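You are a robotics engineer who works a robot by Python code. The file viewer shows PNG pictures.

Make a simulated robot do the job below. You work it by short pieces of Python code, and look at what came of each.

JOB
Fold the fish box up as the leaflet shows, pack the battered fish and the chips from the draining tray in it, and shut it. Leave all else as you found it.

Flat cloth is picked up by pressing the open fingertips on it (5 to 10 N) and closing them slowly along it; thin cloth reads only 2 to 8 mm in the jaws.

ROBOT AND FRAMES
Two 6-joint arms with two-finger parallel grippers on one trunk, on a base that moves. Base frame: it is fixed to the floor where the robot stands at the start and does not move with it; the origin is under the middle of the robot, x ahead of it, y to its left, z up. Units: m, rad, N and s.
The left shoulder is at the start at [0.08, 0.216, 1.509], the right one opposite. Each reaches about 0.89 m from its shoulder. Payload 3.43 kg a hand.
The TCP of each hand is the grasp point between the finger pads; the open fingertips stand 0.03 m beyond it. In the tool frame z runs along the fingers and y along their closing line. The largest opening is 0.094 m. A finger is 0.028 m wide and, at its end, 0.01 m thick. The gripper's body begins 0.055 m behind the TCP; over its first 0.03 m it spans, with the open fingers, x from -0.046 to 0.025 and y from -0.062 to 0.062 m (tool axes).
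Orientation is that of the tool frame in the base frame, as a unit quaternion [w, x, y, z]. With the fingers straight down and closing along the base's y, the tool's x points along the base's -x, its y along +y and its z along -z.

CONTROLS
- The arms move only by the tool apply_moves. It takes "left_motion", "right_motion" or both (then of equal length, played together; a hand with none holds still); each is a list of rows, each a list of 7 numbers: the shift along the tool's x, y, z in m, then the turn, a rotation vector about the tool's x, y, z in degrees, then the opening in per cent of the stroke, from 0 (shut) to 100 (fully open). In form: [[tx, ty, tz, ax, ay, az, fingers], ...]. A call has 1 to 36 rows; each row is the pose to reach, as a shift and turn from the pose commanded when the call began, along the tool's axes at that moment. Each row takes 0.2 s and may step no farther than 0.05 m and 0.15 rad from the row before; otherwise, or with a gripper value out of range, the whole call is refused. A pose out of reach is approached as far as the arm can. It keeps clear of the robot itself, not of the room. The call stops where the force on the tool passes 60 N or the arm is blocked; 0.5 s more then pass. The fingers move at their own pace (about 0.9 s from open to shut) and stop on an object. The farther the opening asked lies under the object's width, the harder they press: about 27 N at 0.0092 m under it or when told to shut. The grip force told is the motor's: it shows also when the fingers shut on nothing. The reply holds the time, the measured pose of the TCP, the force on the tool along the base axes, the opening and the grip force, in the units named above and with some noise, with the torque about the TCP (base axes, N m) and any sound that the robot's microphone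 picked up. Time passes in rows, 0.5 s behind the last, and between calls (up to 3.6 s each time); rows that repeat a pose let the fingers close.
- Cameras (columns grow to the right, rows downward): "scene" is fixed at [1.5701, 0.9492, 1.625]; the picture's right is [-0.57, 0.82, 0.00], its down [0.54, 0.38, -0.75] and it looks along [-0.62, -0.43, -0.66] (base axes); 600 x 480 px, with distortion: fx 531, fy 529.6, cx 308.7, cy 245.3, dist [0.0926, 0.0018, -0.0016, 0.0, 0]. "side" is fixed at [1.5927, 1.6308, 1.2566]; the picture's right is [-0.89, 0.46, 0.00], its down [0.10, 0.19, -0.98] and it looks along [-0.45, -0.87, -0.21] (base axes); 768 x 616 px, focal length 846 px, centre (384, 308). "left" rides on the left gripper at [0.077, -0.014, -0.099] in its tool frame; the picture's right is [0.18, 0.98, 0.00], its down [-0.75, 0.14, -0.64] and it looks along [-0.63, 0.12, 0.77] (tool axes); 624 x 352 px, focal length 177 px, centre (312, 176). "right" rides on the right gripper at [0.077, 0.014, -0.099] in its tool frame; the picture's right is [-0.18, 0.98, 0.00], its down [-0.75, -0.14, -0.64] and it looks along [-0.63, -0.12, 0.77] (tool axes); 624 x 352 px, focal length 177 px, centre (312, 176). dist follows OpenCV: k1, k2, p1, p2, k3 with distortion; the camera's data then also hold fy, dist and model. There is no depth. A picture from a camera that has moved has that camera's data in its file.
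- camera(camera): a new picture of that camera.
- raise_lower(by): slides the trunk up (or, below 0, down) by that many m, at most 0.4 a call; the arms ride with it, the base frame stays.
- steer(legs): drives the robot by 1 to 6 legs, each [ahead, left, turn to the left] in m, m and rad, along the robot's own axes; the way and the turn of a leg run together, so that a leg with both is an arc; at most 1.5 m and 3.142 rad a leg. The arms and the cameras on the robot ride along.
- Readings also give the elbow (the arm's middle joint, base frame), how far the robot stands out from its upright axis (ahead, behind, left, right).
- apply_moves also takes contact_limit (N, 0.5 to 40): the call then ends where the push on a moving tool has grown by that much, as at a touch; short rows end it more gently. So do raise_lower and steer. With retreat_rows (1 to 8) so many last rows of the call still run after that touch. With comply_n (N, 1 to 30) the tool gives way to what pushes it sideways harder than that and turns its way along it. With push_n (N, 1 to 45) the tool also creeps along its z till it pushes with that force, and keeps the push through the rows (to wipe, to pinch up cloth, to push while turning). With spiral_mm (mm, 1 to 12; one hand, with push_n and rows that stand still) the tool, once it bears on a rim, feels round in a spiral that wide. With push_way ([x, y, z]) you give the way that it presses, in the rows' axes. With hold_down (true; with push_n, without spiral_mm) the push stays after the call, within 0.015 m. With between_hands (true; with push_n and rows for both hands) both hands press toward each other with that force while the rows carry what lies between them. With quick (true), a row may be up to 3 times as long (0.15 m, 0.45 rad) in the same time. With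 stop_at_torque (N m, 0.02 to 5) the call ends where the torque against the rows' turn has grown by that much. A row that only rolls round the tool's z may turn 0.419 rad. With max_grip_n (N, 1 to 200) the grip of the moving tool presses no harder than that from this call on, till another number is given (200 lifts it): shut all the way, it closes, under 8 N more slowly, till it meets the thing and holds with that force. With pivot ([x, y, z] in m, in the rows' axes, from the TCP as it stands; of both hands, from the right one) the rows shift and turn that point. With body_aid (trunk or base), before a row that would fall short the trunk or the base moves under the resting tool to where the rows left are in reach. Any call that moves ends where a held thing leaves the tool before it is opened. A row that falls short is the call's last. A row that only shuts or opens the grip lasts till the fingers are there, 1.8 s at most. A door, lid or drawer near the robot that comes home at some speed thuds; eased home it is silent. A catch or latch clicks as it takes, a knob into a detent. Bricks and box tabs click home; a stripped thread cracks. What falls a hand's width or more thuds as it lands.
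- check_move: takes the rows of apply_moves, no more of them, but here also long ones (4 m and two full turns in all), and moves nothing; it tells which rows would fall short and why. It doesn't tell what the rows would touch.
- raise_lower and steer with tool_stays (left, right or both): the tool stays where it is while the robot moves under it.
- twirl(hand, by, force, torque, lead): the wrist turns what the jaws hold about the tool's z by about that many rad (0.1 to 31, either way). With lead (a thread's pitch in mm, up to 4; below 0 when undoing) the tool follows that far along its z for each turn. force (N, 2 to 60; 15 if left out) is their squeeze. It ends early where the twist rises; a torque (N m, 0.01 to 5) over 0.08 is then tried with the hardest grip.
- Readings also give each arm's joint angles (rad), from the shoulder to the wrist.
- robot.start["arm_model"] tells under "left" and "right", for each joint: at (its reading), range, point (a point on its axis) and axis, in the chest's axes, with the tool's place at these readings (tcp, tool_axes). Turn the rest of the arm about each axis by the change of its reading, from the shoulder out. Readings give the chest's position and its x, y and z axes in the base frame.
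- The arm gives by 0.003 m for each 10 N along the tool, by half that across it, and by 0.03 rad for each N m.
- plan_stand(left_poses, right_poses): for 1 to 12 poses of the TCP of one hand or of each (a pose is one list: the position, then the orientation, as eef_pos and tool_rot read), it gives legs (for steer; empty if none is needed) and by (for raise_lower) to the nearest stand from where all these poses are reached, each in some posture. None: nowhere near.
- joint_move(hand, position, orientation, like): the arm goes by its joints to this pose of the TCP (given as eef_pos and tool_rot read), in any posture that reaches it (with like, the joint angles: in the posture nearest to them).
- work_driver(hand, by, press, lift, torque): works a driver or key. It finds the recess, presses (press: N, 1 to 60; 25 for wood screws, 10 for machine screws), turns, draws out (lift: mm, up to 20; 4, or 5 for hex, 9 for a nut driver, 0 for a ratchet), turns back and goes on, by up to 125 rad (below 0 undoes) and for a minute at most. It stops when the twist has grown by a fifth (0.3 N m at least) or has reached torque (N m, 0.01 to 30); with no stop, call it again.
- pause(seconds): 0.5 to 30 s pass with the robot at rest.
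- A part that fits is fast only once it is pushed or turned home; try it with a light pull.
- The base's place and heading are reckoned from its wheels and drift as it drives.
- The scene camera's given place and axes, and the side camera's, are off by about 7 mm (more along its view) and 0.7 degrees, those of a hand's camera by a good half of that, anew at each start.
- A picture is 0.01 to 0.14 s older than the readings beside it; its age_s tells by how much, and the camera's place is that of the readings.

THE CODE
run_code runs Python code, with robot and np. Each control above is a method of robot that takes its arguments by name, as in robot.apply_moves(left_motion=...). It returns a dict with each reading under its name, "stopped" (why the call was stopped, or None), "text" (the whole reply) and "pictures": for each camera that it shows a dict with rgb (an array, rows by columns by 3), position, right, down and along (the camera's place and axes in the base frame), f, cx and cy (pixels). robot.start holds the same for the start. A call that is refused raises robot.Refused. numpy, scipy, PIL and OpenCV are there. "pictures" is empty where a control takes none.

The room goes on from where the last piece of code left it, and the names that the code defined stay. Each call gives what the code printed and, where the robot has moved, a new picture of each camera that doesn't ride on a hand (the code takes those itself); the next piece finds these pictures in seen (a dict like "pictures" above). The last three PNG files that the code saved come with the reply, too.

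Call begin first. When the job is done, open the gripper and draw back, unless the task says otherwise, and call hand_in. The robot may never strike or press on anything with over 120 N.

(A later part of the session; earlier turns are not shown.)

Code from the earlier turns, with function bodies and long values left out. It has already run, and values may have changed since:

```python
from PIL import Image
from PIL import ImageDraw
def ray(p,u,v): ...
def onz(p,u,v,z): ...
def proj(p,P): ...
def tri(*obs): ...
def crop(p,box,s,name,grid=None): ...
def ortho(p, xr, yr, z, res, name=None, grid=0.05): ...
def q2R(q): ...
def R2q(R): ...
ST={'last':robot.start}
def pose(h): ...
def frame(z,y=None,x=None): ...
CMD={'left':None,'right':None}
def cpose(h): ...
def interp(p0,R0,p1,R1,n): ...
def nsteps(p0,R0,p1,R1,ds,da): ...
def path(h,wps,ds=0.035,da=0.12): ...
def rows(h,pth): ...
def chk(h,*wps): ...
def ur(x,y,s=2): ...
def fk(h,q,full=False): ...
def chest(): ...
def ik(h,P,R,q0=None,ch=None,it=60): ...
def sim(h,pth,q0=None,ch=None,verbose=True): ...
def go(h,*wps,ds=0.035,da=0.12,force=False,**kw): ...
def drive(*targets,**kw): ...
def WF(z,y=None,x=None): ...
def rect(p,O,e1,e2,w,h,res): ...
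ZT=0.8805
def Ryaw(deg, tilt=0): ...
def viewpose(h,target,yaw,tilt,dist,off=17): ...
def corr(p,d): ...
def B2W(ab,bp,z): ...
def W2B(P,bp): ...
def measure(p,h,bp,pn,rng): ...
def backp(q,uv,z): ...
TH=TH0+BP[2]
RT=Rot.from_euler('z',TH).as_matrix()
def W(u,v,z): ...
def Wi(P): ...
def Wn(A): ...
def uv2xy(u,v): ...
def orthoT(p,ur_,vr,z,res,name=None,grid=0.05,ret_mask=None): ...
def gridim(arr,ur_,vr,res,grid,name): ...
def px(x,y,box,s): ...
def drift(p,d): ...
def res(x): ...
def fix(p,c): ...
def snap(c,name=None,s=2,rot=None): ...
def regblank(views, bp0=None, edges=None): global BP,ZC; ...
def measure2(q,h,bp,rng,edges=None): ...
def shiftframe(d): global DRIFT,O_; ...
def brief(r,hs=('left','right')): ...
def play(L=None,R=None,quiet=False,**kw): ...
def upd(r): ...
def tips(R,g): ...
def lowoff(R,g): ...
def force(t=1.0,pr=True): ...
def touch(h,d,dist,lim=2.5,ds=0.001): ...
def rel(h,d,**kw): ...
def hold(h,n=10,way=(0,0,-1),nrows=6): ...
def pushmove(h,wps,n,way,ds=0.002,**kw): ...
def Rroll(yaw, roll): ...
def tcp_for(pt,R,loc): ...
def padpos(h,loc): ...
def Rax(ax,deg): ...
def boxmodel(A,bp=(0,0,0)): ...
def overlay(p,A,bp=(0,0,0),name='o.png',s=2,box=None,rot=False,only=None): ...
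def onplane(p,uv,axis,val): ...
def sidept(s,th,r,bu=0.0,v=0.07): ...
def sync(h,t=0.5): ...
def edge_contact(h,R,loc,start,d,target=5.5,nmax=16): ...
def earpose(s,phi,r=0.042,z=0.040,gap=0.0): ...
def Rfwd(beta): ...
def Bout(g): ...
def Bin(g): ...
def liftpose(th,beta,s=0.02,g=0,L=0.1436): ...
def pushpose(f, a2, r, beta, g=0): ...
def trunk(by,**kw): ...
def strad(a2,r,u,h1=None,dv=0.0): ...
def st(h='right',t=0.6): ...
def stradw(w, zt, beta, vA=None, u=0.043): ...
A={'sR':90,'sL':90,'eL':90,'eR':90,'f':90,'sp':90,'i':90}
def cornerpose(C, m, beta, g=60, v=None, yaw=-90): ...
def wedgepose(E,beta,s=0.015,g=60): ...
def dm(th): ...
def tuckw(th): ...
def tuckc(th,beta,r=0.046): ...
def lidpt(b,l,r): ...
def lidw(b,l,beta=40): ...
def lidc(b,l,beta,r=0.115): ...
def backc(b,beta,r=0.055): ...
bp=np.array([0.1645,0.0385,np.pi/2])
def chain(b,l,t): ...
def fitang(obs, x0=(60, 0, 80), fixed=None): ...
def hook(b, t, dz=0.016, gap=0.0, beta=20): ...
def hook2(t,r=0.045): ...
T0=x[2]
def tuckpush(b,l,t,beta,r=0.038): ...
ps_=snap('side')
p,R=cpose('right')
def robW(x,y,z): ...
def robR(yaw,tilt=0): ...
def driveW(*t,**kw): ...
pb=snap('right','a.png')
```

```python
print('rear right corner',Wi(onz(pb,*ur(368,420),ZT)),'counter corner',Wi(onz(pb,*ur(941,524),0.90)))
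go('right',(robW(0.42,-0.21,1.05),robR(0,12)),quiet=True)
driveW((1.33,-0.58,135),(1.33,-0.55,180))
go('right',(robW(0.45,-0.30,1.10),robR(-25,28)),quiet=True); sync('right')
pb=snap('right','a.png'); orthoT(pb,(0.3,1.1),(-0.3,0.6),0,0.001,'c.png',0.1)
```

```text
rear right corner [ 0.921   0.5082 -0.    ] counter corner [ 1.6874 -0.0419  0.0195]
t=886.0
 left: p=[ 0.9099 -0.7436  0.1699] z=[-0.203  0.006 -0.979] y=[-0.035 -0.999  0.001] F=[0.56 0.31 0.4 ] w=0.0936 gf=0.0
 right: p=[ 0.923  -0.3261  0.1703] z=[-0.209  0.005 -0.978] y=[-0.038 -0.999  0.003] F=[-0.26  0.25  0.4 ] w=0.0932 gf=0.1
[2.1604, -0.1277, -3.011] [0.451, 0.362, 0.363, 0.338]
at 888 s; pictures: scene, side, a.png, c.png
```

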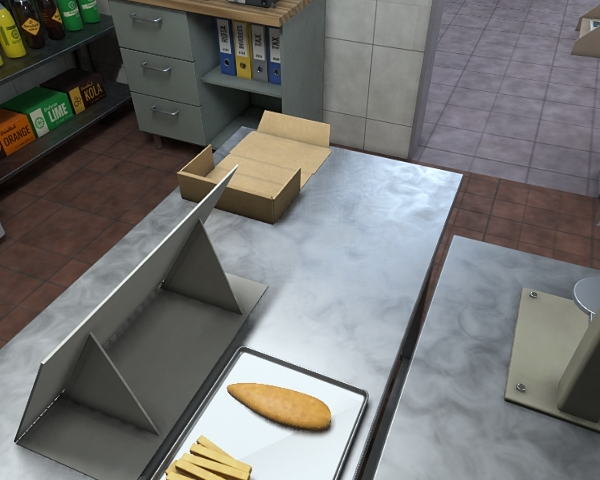

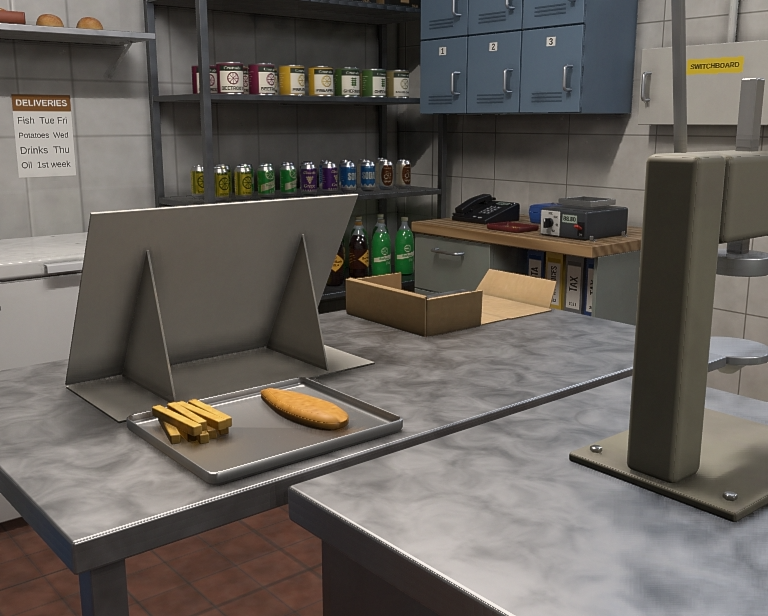

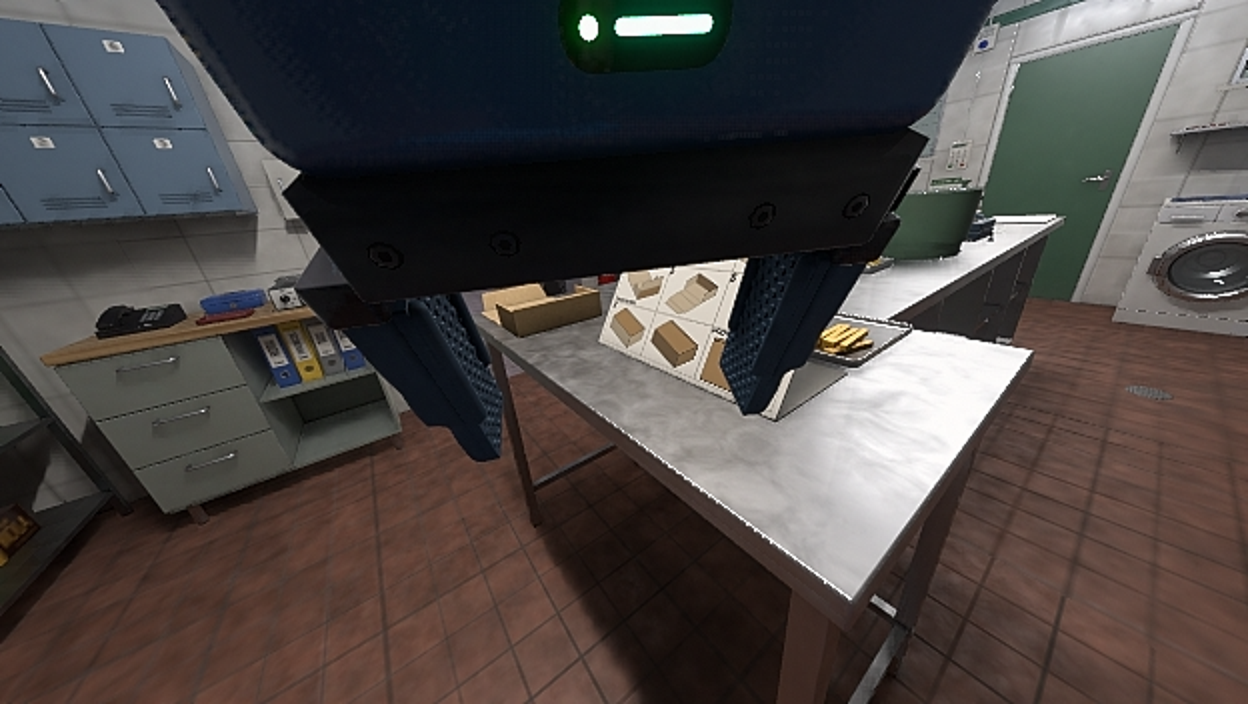

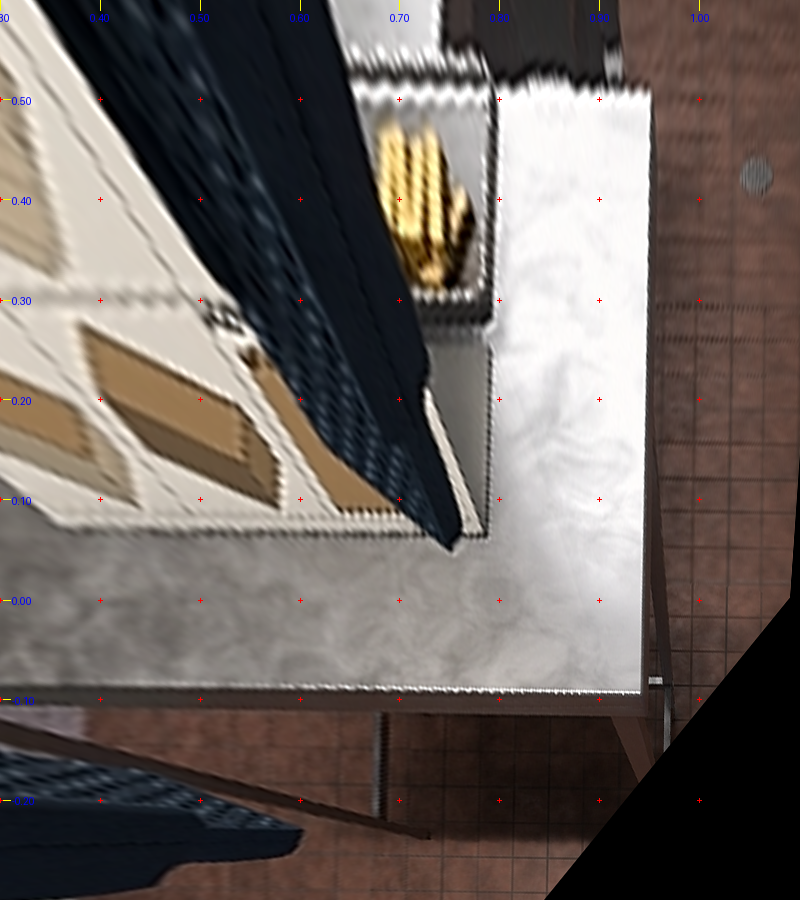

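```python
def drive(*targets,**kw):
    x,y,th=ST['last']['robot x, y, heading']; legs=[]
    for X,Y,T in targets:
        dx,dy=X-x,Y-y; dth=(T-th+np.pi)%(2*np.pi)-np.pi
        c,s=np.cos(th),np.sin(th); a,l=c*dx+s*dy,-s*dx+c*dy
        if abs(dth)>1e-4:
            M=np.array([[np.sin(dth),-(1-np.cos(dth))],[1-np.cos(dth),np.sin(dth)]])/dth
            a,l=np.linalg.solve(M,[a,l])
        legs.append([float(a),float(l),float(dth)]); x,y,th=X,Y,T
    r=upd(robot.steer(legs=legs,**kw)); CMD['left']=CMD['right']=None
    brief(r); b=r['robot x, y, heading']; print('base',Wi([b[0],b[1],0])[:2],round(np.degrees(b[2]-TH)%360,1),r['stands out']); return r
go('right',(robW(0.40,-0.21,1.05),robR(0,12)),quiet=True)
go('left',(robW(0.36,0.23,1.05),robR(0,15)),quiet=True)
driveW((1.34,-0.35,179),(1.34,0.19,179))
go('right',(W(0.78,0.39,0.17),Ryaw(89,15)),quiet=True); sync('right')
pb=snap('right','a.png'); orthoT(pb,(0.45,1.0),(0.15,0.6),0.012,0.0005,'c.png',0.05)
```

```text
t=896.1
 left: p=[ 0.9806 -0.033   0.1678] z=[-0.259  0.001 -0.966] y=[-0.012 -1.     0.002] F=[-0.35 -0.85  0.2 ] w=0.0936 gf=0.1
 right: p=[0.9459 0.4074 0.1708] z=[-0.214 -0.001 -0.977] y=[-0.008 -1.     0.003] F=[-1.23 -0.1  -1.4 ] w=0.0932 gf=0.1
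base [1.3454 0.1948] 179.0 [0.434, 0.365, 0.339, 0.37]
at 898 s; pictures: scene, side, a.png, c.png
```

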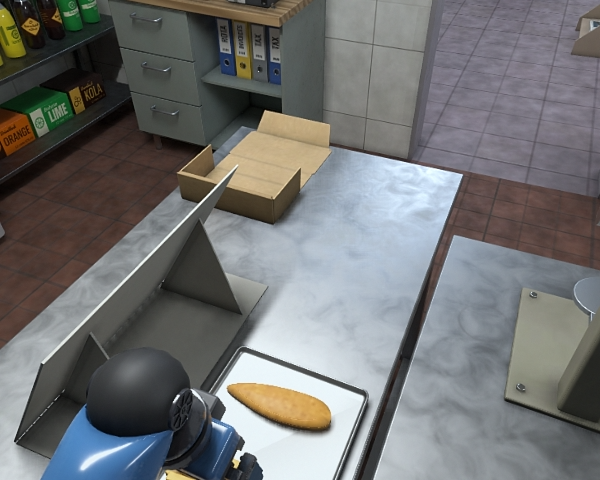

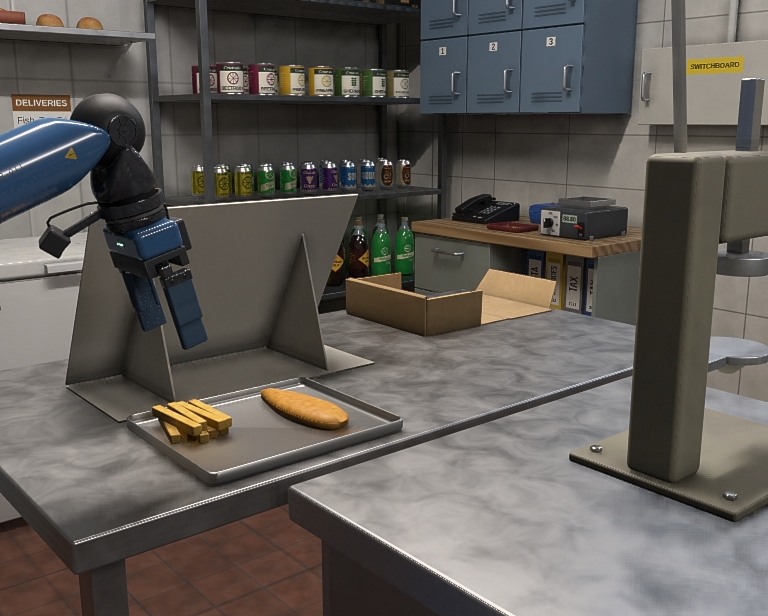

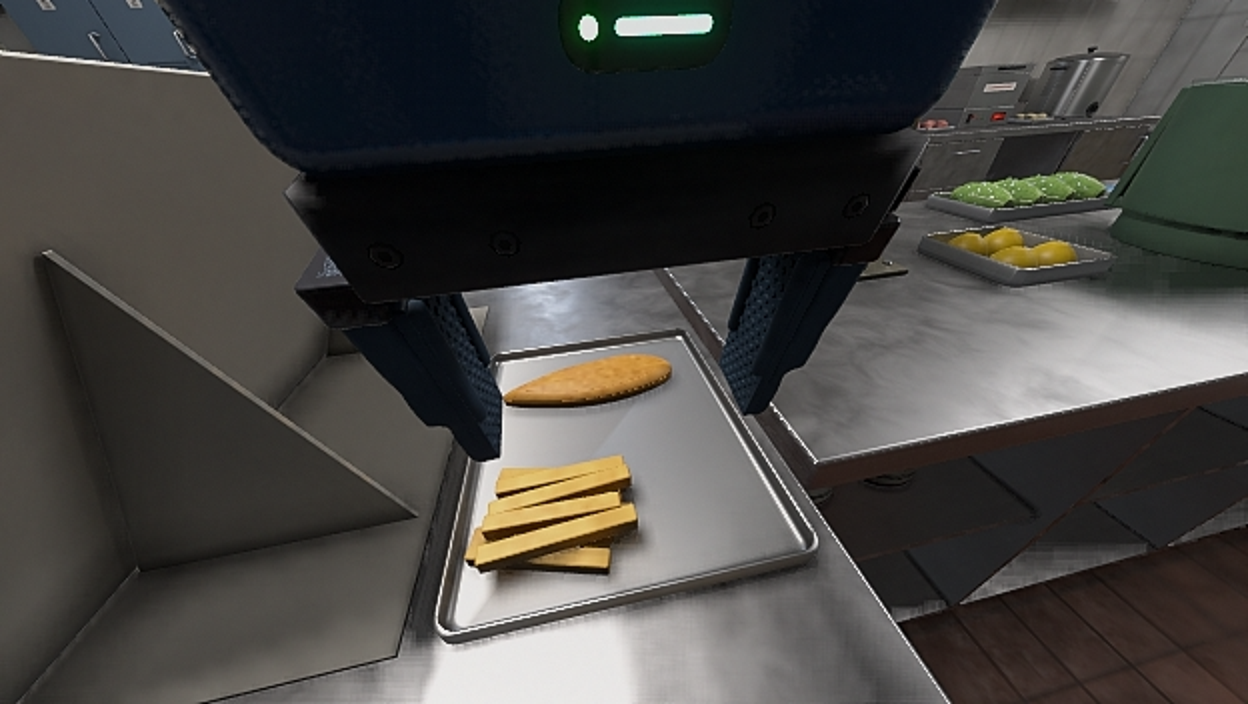

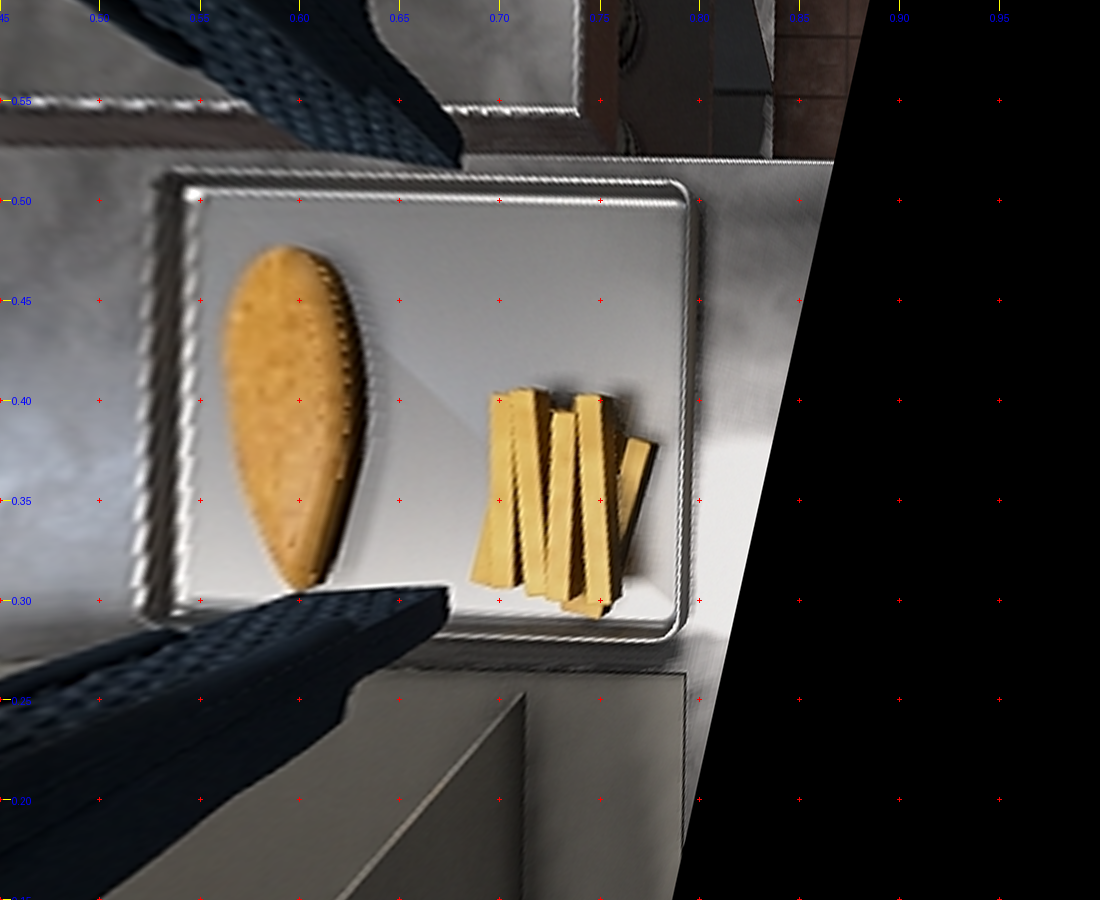

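```python
driveW((1.285,0.19,179))
V=[]
for P,R in ((W(0.73,0.315,0.13),Ryaw(179,0)),(W(0.66,0.36,0.125),Ryaw(179,0))):
    go('right',(P,R,100),quiet=True); sync('right'); V.append(snap('right'))
orthoT(V[0],(0.66,0.82),(0.27,0.43),0.014,0.0002,'a.png',0.01)
orthoT(V[1],(0.52,0.82),(0.27,0.52),0.014,0.0003,'b.png',0.02)
Image.fromarray(V[0]['rgb']).resize((1248,704),Image.BICUBIC).rotate(180).save('c.png')
print(Wi(V[0]['position']),Wi(V[1]['position']))
```

```text
t=900.0
 left: p=[ 0.918  -0.0368  0.1682] z=[-0.259 -0.001 -0.966] y=[-0.012 -1.     0.004] F=[-0.69 -0.49 -0.3 ] w=0.0936 gf=0.0
 right: p=[0.7181 0.3873 0.1673] z=[-0.258  0.006 -0.966] y=[-0.02  -1.    -0.001] F=[ 1.15  0.82 -0.4 ] w=0.0932 gf=0.0
base [1.286  0.1871] 179.3 [0.597, 0.369, 0.333, 0.367]
[0.7463 0.3919 0.226 ] [0.6748 0.4334 0.2208]
at 905 s; pictures: scene, side, a.png, b.png, c.png
```

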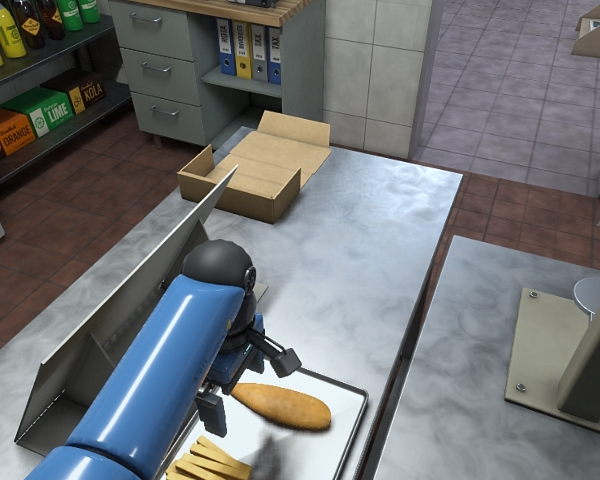

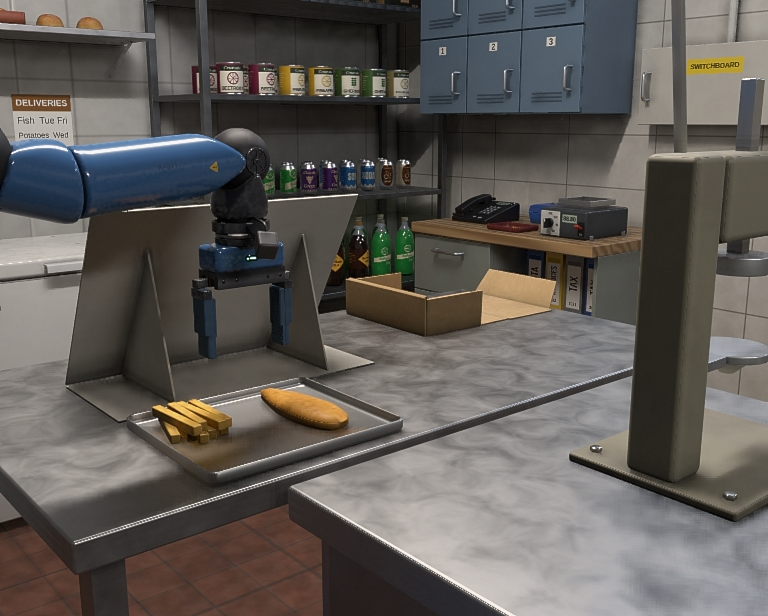

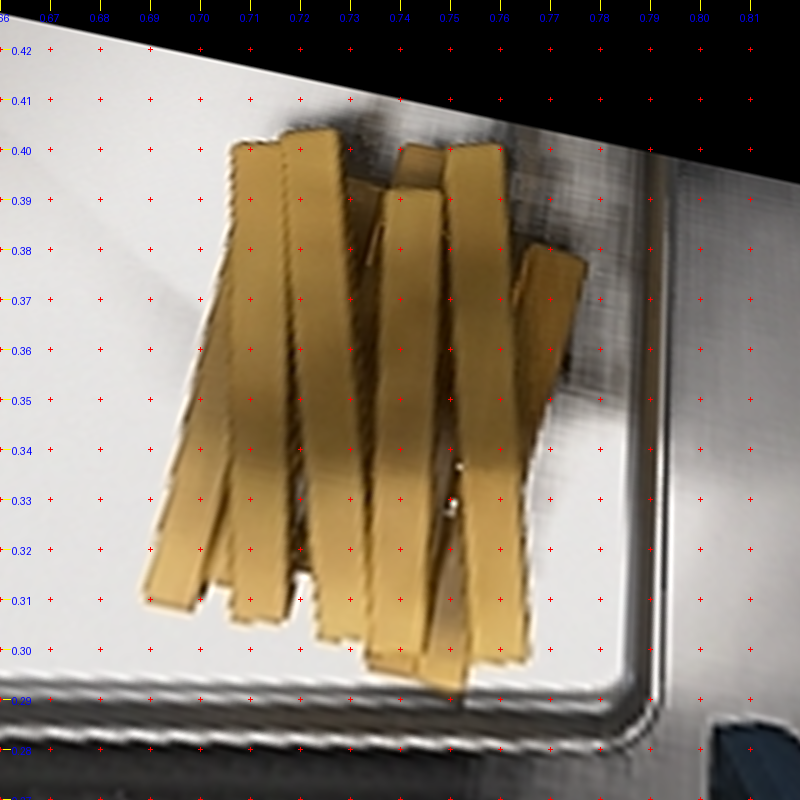

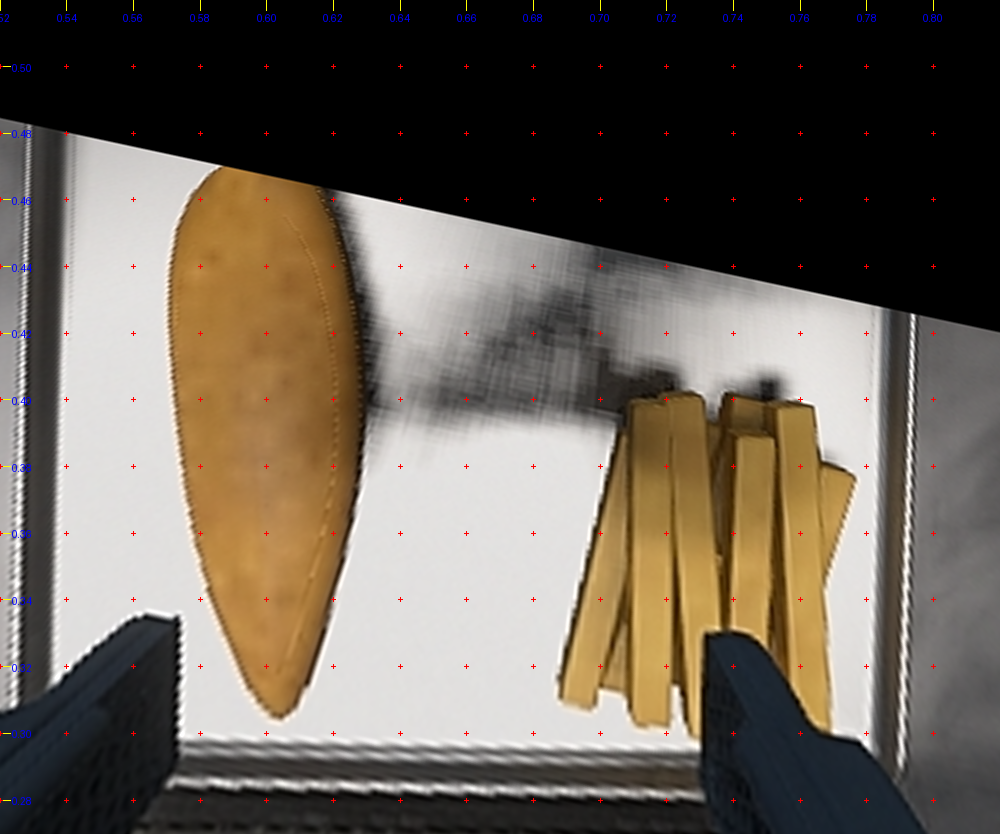

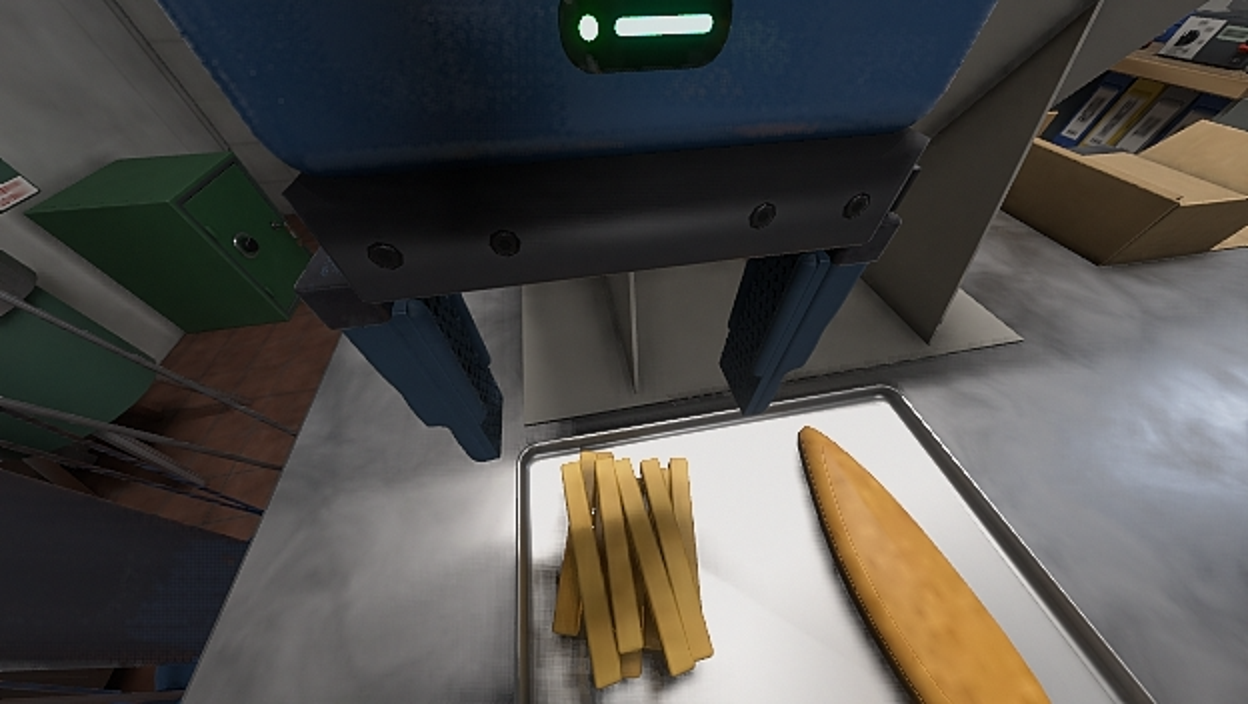

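```python
import inspect
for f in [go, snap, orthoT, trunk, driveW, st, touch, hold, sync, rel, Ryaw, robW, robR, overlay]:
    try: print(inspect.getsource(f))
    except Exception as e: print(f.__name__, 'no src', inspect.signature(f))
print(pose('right'), pose('left'))
p=snap('right','r0')
```

```text
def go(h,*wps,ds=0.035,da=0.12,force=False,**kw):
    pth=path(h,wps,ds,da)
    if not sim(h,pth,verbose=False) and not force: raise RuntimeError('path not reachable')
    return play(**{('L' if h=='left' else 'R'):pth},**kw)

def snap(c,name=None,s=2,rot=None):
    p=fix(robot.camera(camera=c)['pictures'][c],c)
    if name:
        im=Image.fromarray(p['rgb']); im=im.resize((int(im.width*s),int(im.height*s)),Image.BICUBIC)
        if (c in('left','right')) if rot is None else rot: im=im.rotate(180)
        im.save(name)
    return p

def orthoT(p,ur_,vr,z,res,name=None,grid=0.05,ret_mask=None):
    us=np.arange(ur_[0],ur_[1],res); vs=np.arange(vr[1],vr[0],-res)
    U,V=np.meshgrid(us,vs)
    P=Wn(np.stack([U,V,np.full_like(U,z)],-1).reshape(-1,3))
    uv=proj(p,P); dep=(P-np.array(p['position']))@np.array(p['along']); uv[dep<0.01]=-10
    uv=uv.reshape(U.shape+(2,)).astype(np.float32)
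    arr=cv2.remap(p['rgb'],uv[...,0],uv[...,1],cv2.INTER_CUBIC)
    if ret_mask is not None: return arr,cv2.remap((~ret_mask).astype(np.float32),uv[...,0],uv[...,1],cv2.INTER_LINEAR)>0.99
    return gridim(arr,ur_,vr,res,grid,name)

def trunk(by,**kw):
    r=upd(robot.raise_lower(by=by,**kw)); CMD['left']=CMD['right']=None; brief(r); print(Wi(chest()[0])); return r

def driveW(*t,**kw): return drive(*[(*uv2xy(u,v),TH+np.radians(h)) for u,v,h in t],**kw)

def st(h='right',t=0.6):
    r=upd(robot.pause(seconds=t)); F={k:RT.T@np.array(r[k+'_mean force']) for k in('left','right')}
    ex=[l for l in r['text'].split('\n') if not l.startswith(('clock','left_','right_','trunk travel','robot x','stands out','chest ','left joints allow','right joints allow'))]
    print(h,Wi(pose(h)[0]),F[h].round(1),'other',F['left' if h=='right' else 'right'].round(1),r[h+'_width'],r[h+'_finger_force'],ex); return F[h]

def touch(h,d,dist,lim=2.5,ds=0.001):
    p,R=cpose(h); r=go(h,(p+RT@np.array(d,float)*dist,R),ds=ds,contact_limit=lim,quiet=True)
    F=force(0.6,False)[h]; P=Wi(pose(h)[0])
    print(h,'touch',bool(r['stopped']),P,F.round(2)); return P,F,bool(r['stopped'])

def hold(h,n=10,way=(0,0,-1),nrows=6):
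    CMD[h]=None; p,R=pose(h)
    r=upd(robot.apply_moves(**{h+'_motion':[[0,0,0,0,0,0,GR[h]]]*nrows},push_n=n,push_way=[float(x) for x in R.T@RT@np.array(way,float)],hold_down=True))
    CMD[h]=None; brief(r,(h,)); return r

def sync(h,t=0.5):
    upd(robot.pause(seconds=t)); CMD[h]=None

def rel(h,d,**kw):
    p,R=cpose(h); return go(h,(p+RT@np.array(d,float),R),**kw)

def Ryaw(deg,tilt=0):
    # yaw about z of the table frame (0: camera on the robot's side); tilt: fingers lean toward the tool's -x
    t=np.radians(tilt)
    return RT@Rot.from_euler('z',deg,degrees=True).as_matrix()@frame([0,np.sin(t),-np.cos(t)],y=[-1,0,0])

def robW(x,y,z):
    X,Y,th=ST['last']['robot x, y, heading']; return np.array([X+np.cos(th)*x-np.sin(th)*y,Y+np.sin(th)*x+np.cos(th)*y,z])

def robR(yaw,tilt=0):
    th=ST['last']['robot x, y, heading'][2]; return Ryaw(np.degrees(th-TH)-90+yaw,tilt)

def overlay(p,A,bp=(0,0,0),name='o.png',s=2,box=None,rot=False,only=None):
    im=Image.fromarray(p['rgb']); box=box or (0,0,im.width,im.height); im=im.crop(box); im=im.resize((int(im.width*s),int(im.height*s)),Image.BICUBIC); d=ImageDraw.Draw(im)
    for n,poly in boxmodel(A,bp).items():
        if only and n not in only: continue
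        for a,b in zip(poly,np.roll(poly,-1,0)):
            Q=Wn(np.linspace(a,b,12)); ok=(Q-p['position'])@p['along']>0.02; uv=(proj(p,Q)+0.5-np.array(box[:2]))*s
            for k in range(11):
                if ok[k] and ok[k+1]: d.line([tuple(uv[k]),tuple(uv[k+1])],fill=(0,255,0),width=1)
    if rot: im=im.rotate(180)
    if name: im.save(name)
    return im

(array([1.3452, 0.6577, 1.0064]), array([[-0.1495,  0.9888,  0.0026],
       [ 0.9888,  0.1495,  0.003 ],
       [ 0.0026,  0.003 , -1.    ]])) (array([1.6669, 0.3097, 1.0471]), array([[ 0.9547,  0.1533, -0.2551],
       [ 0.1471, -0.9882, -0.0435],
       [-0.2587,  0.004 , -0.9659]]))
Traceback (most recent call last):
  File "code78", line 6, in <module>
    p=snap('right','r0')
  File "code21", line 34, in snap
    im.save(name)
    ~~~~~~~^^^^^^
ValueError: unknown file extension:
at 905 s; pictures: none, as the robot has not moved
```

```python
p=snap('right','r0.png')
orthoT(p,(0.50,0.84),(0.24,0.54),0.018,0.0004,'o0.png',0.02)
print(Wi(pose('right')[0]), Wi(chest()[0]), ST['last']['robot x, y, heading'])
```

```text
[0.6592 0.3584 0.1259] [1.2823 0.191  0.6251] [1.9921, 0.5921, -2.989]
at 905 s; pictures: r0.png, o0.png
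```

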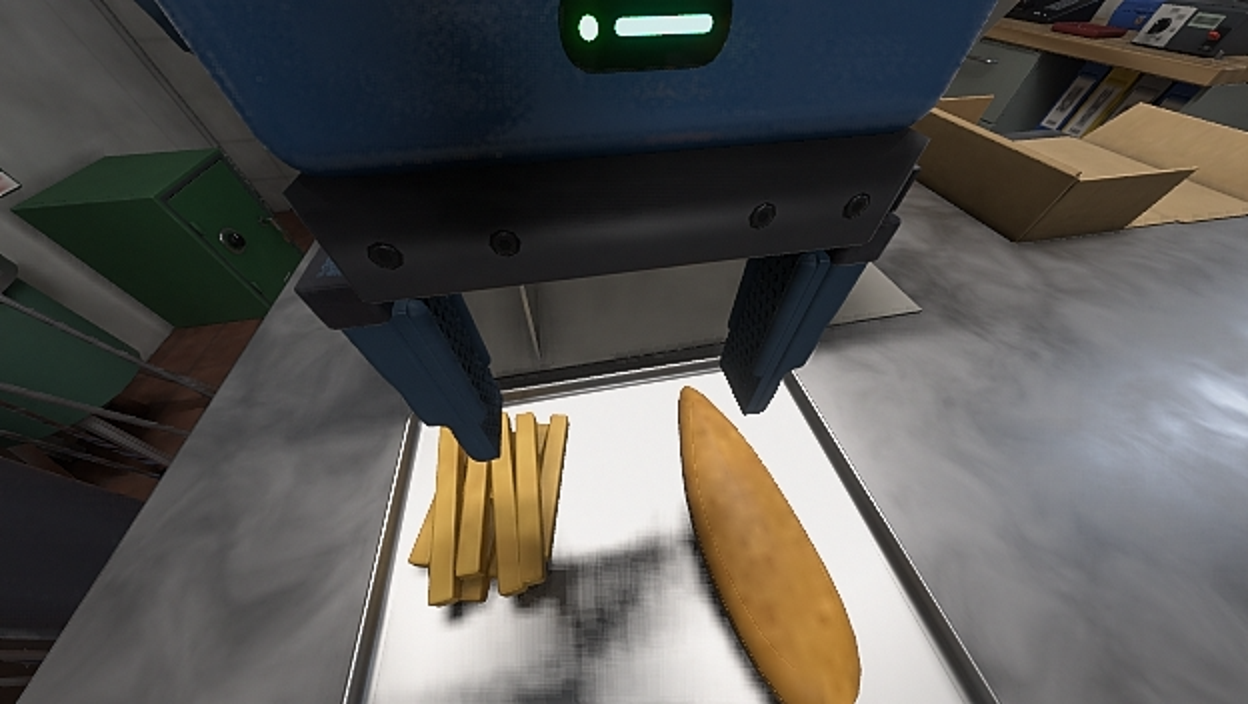

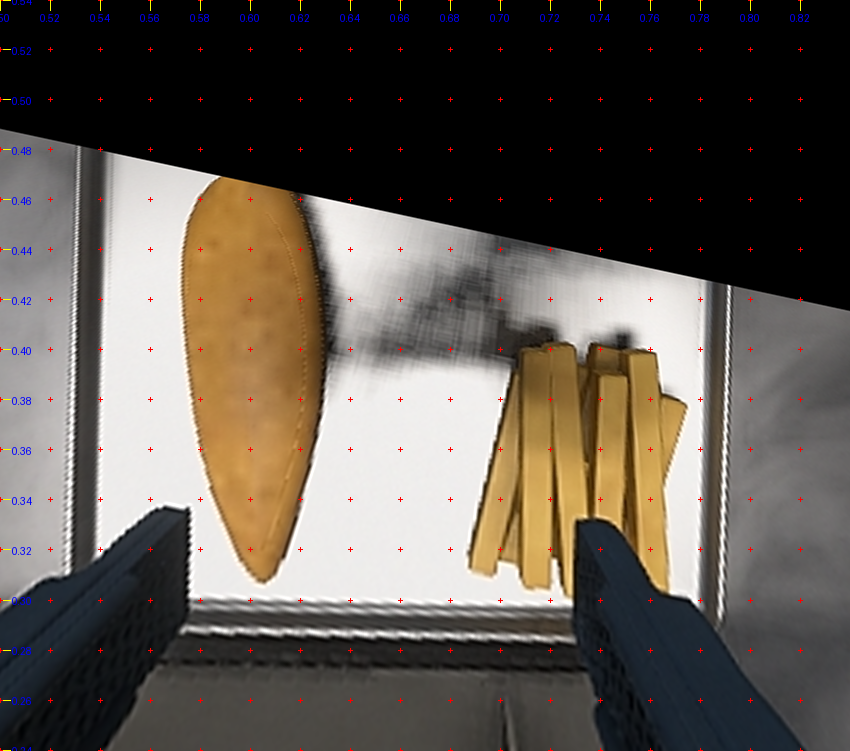

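```python
for h in('left','right'): print(h,np.round(ST['last'][h+'_joint angles'],2))
pth=path('right',[(W(0.601,0.405,0.11),Ryaw(180)),(W(0.601,0.405,0.034),Ryaw(180))]); sim('right',pth)
# layout
fish=np.array([(0.604,0.305),(0.613,0.32),(0.619,0.34),(0.624,0.36),(0.628,0.38),(0.630,0.40),(0.630,0.42),(0.627,0.44),(0.620,0.46),(0.610,0.472),(0.597,0.476),(0.585,0.470),(0.578,0.46),(0.573,0.44),(0.572,0.42),(0.573,0.40),(0.576,0.38),(0.581,0.36),(0.586,0.34),(0.593,0.32)])-[0.601,0.405]
chips=np.array([(0.688,0.310),(0.753,0.291),(0.766,0.297),(0.778,0.377),(0.763,0.401),(0.708,0.403),(0.704,0.39)])-[0.734,0.348]
def R2(a): a=np.radians(a); return np.array([[np.cos(a),-np.sin(a)],[np.sin(a),np.cos(a)]])
def sep(A,B):
    best=-9
    for P in (A,B):
        for a,b in zip(P,np.roll(P,-1,0)):
            n=np.array([b[1]-a[1],a[0]-b[0]]); n/=np.linalg.norm(n)
            best=max(best,(B@n).min()-(A@n).max(),(A@n).min()-(B@n).max())
    return best
from scipy.optimize import differential_evolution as de
def lay(x):
    return fish@R2(180+x[2]).T+x[:2], chips@R2(180+x[5]).T+x[3:5]
def cost(x):
    F,C=lay(x); A=np.vstack([F,C])
    return -min(sep(F,C),A[:,0].min()-0.024,0.146-A[:,0].max(),A[:,1].min()+0.077,0.155-A[:,1].max())
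for nm,b in (('B',[(0.085,0.12),(-0.03,0.04),(-40,20),(0.05,0.085),(0.07,0.13),(-100,100)]),('A',[(0.045,0.085),(-0.03,0.04),(-20,40),(0.085,0.12),(0.07,0.13),(-100,100)])):
    r=de(cost,b,seed=1,maxiter=60,popsize=12,tol=1e-4,polish=False); print(nm,r.x.round(4),-r.fun)
```

```text
left [ 0.07 -0.31  0.    2.31  0.02 -1.73 -0.06]
right [-0.1   0.58  0.    1.07 -0.   -1.66 -1.46]
right sim worst 0.0347 margins [1.8  1.24 0.26 2.86 0.42 1.44] bad [3, 4, 5] 3 of 6 q [-0.02  0.8   0.    0.43  0.   -1.22 -1.57]
B [  0.0901  -0.0088 -31.5469   0.0821   0.0901 -33.2149] 0.0044377160348720995
A [ 0.0841 -0.0091 31.2494  0.1006  0.0989 14.4813] 0.005522003607771067
at 905 s; pictures: none, as the robot has not moved
```

```python
c,C=chest()
def test(h,P,R,dz,dv,du=0,q0=None):
    ch=(c+RT@np.array([du,dv,dz]),C)
    q=q0 if q0 is not None else ST['last'][h+'_joint angles']
    q,e,m=ik(h,P,R,q,ch,it=150); return round(e,4),m.min().round(2),np.round(q,2)
for dz in(-0.04,-0.08,-0.12):
    print(dz,'fish',test('right',W(0.601,0.405,0.034),Ryaw(180),dz,0),test('right',W(0.601,0.405,0.16),Ryaw(180),dz,0)[:2])
    for dv in(0,0.15):
        print('  chips L',dv,test('left',W(0.734,0.348,0.034),Ryaw(170),dz,dv),test('left',W(0.734,0.348,0.16),Ryaw(170),dz,dv)[:2])
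print(Wi(pose('left')[0]))
im=Image.new('RGB',(900,700),'white'); d=ImageDraw.Draw(im)
for k,x in enumerate(([0.0901,-0.0088,-31.5,0.0821,0.0901,-33.2],[0.0841,-0.0091,31.2,0.1006,0.0989,14.5])):
    f=lambda P:[(k*450+30+u*2500,650-(v+0.08)*2500) for u,v in P]
    F,Cc=lay(np.array(x)); d.polygon(f(F),outline='red'); d.polygon(f(Cc),outline='blue'); d.polygon(f([(0.022,-0.077),(0.155,-0.077),(0.155,0.155),(0.022,0.155)]),outline='black')
im.save('lay.png')
```

```text
-0.04 fish (0.0124, np.float64(0.51), array([-0.02,  0.79,  0.  ,  0.55,  0.  , -1.33, -1.57])) (0.0, np.float64(0.3))
  chips L 0 (0.0058, np.float64(0.07), array([-0.66,  1.  ,  0.  ,  0.1 , -0.  , -1.09,  2.07])) (0.0002, np.float64(0.27))
  chips L 0.15 (0.0, np.float64(0.45), array([-0.43,  0.48,  0.  ,  1.08,  0.  , -1.56,  1.84])) (0.0001, np.float64(0.07))
-0.08 fish (0.0, np.float64(0.46), array([-0.02,  0.87,  0.  ,  0.5 ,  0.  , -1.37, -1.57])) (0.0, np.float64(0.18))
  chips L 0 (0.0001, np.float64(0.58), array([-0.66,  0.81,  0.  ,  0.62, -0.  , -1.43,  2.07])) (0.0001, np.float64(0.16))
  chips L 0.15 (0.0001, np.float64(0.32), array([-0.43,  0.47,  0.  ,  1.22, -0.  , -1.69,  1.84])) (0.0144, np.float64(0.0))
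-0.12 fish (0.0, np.float64(0.45), array([-0.02,  0.81,  0.  ,  0.75, -0.  , -1.55, -1.57])) (0.0, np.float64(0.08))
  chips L 0 (0.0, np.float64(0.42), array([-0.66,  0.77,  0.  ,  0.82, -0.  , -1.59,  2.07])) (0.0001, np.float64(0.06))
  chips L 0.15 (0.0001, np.float64(0.2), array([-0.43,  0.48,  0.  ,  1.33, -0.  , -1.81,  1.84])) (0.0534, np.float64(0.0))
[ 0.9191 -0.0378  0.1666]
at 905 s; pictures: lay.png
```

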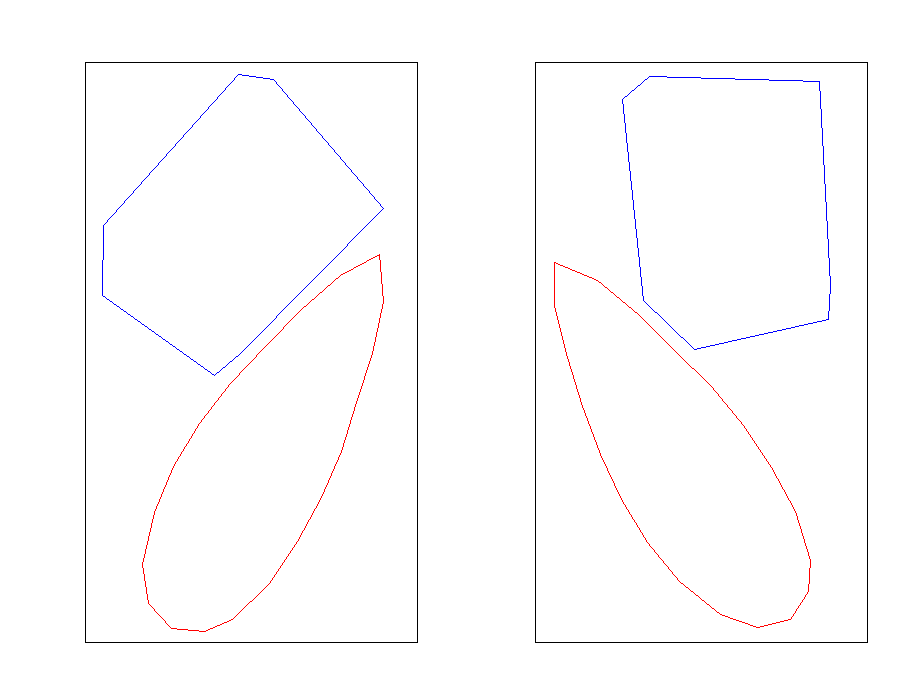

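```python
go('left',(robW(0.40,0.23,1.07),robR(0,35)),quiet=True)
trunk(-0.11,tool_stays='both')
go('right',(W(0.601,0.405,0.11),Ryaw(180),88),quiet=True)
go('right',(W(0.601,0.405,0.075),Ryaw(180),88),quiet=True)
st('right')
p=snap('right','r0.png')
orthoT(p,(0.52,0.70),(0.28,0.50),0.014,0.0003,'o0.png',0.02)
```

```text
t=908.8
 left: p=[ 0.8793 -0.0365  0.1904] z=[-0.575  0.009 -0.818] y=[-0.011 -1.    -0.003] F=[-0.59  0.1   0.6 ] w=0.0936 gf=0.1
 right: p=[0.6595 0.3587 0.1261] z=[ 0.003  0.003 -1.   ] y=[ 1.    -0.016  0.003] F=[ 0.77 -0.23 -0.4 ] w=0.0932 gf=0.1
 ** left hand out of reach, approached as far as the arm can: row 1
[1.2836 0.1908 0.5431]
right [0.6025 0.404  0.0751] [-0.3  0.   0.3] other [0.1 0.1 0. ] 0.0825 0.1 []
at 911 s; pictures: scene, side, r0.png, o0.png
```

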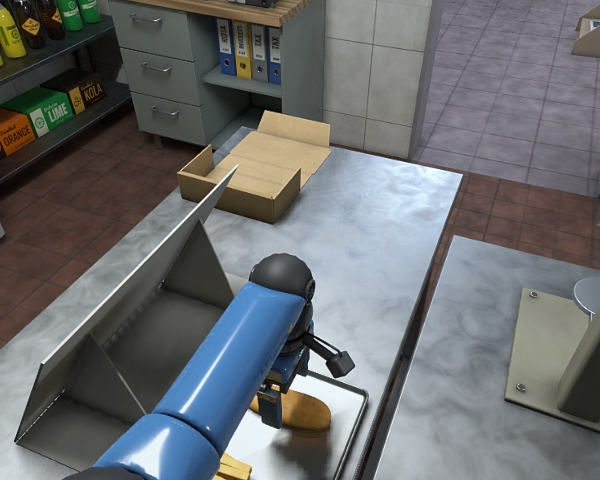

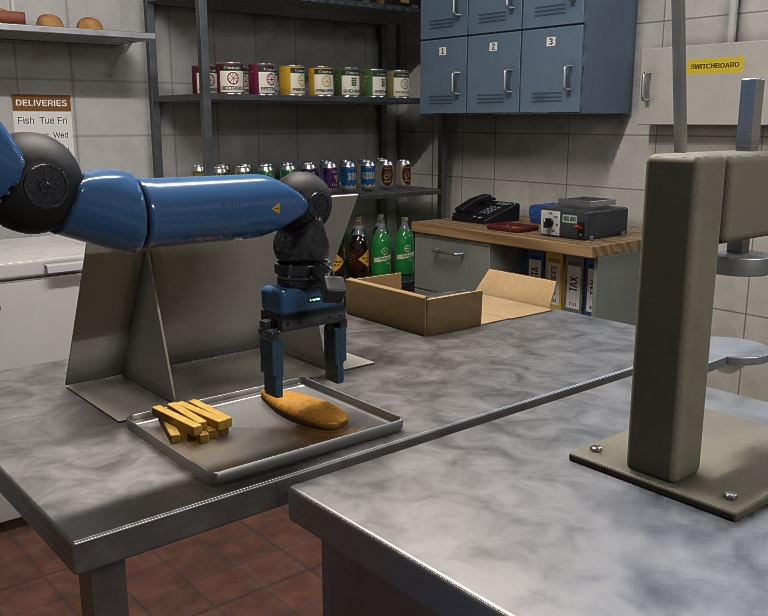

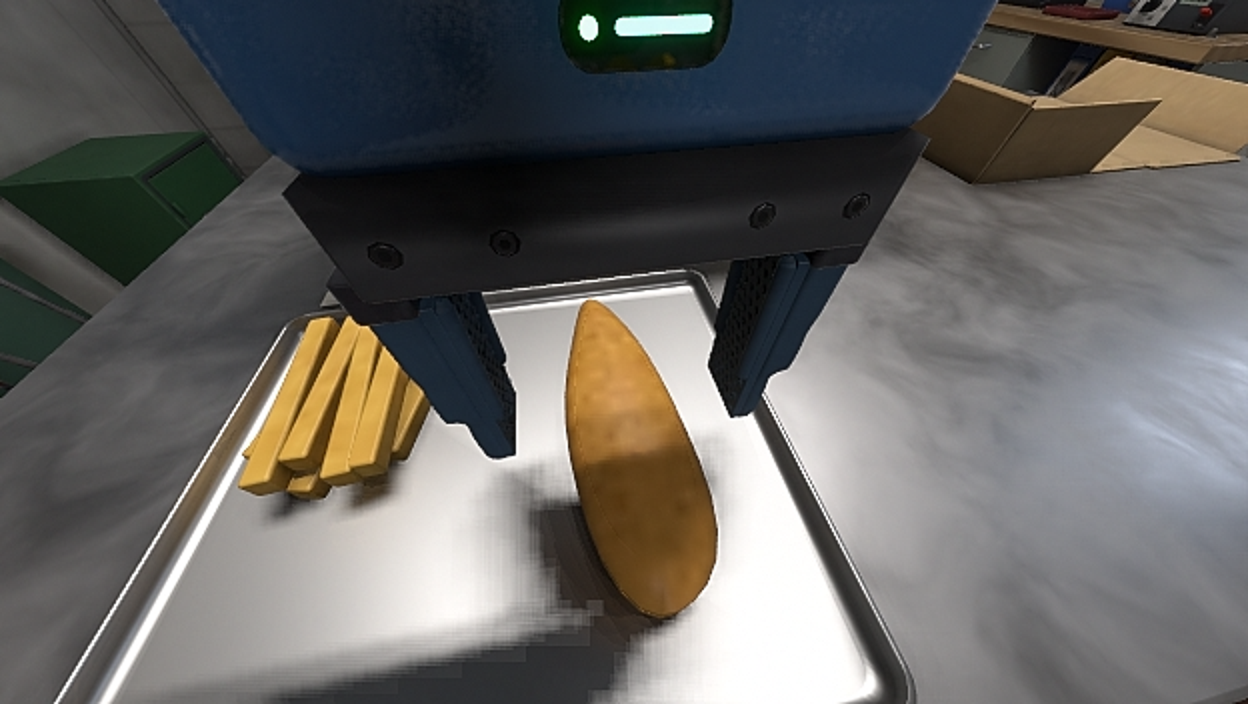

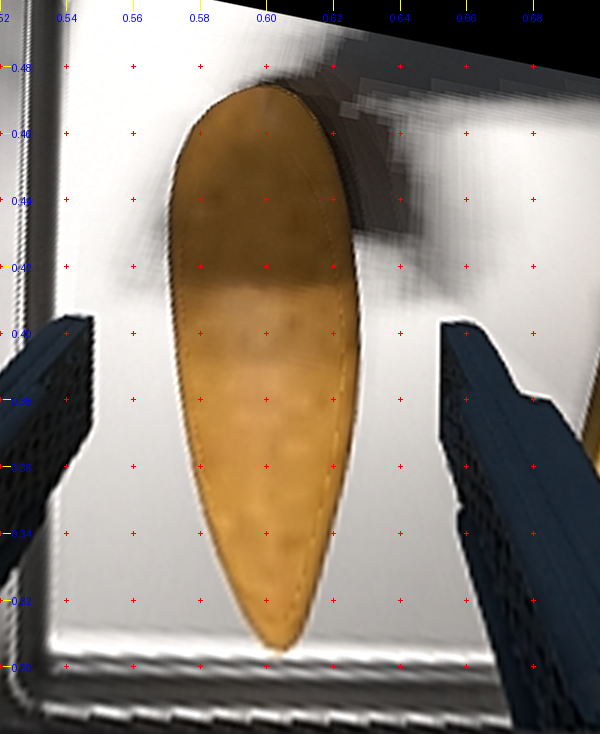

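```python
Rf=Ryaw(182)
go('right',(W(0.5995,0.405,0.065),Rf,80),(W(0.5995,0.405,0.065),Rf,80),(W(0.5995,0.405,0.065),Rf,80),quiet=True)
r=go('right',(W(0.5995,0.405,0.040),Rf,80),ds=0.004,contact_limit=3,quiet=True); print(r['stopped'])
st('right')
touch('right',(0,0,-1),0.010,lim=2.0)
p=snap('right','r0.png')
```

```text
None
right [0.6002 0.404  0.0379] [-0.1 -0.  -0.1] other [ 0.1  0.3 -0.1] 0.0754 0.1 []
right touch True [0.6008 0.4049 0.0342] [0.76 0.38 1.28]
at 917 s; pictures: scene, side, r0.png
```

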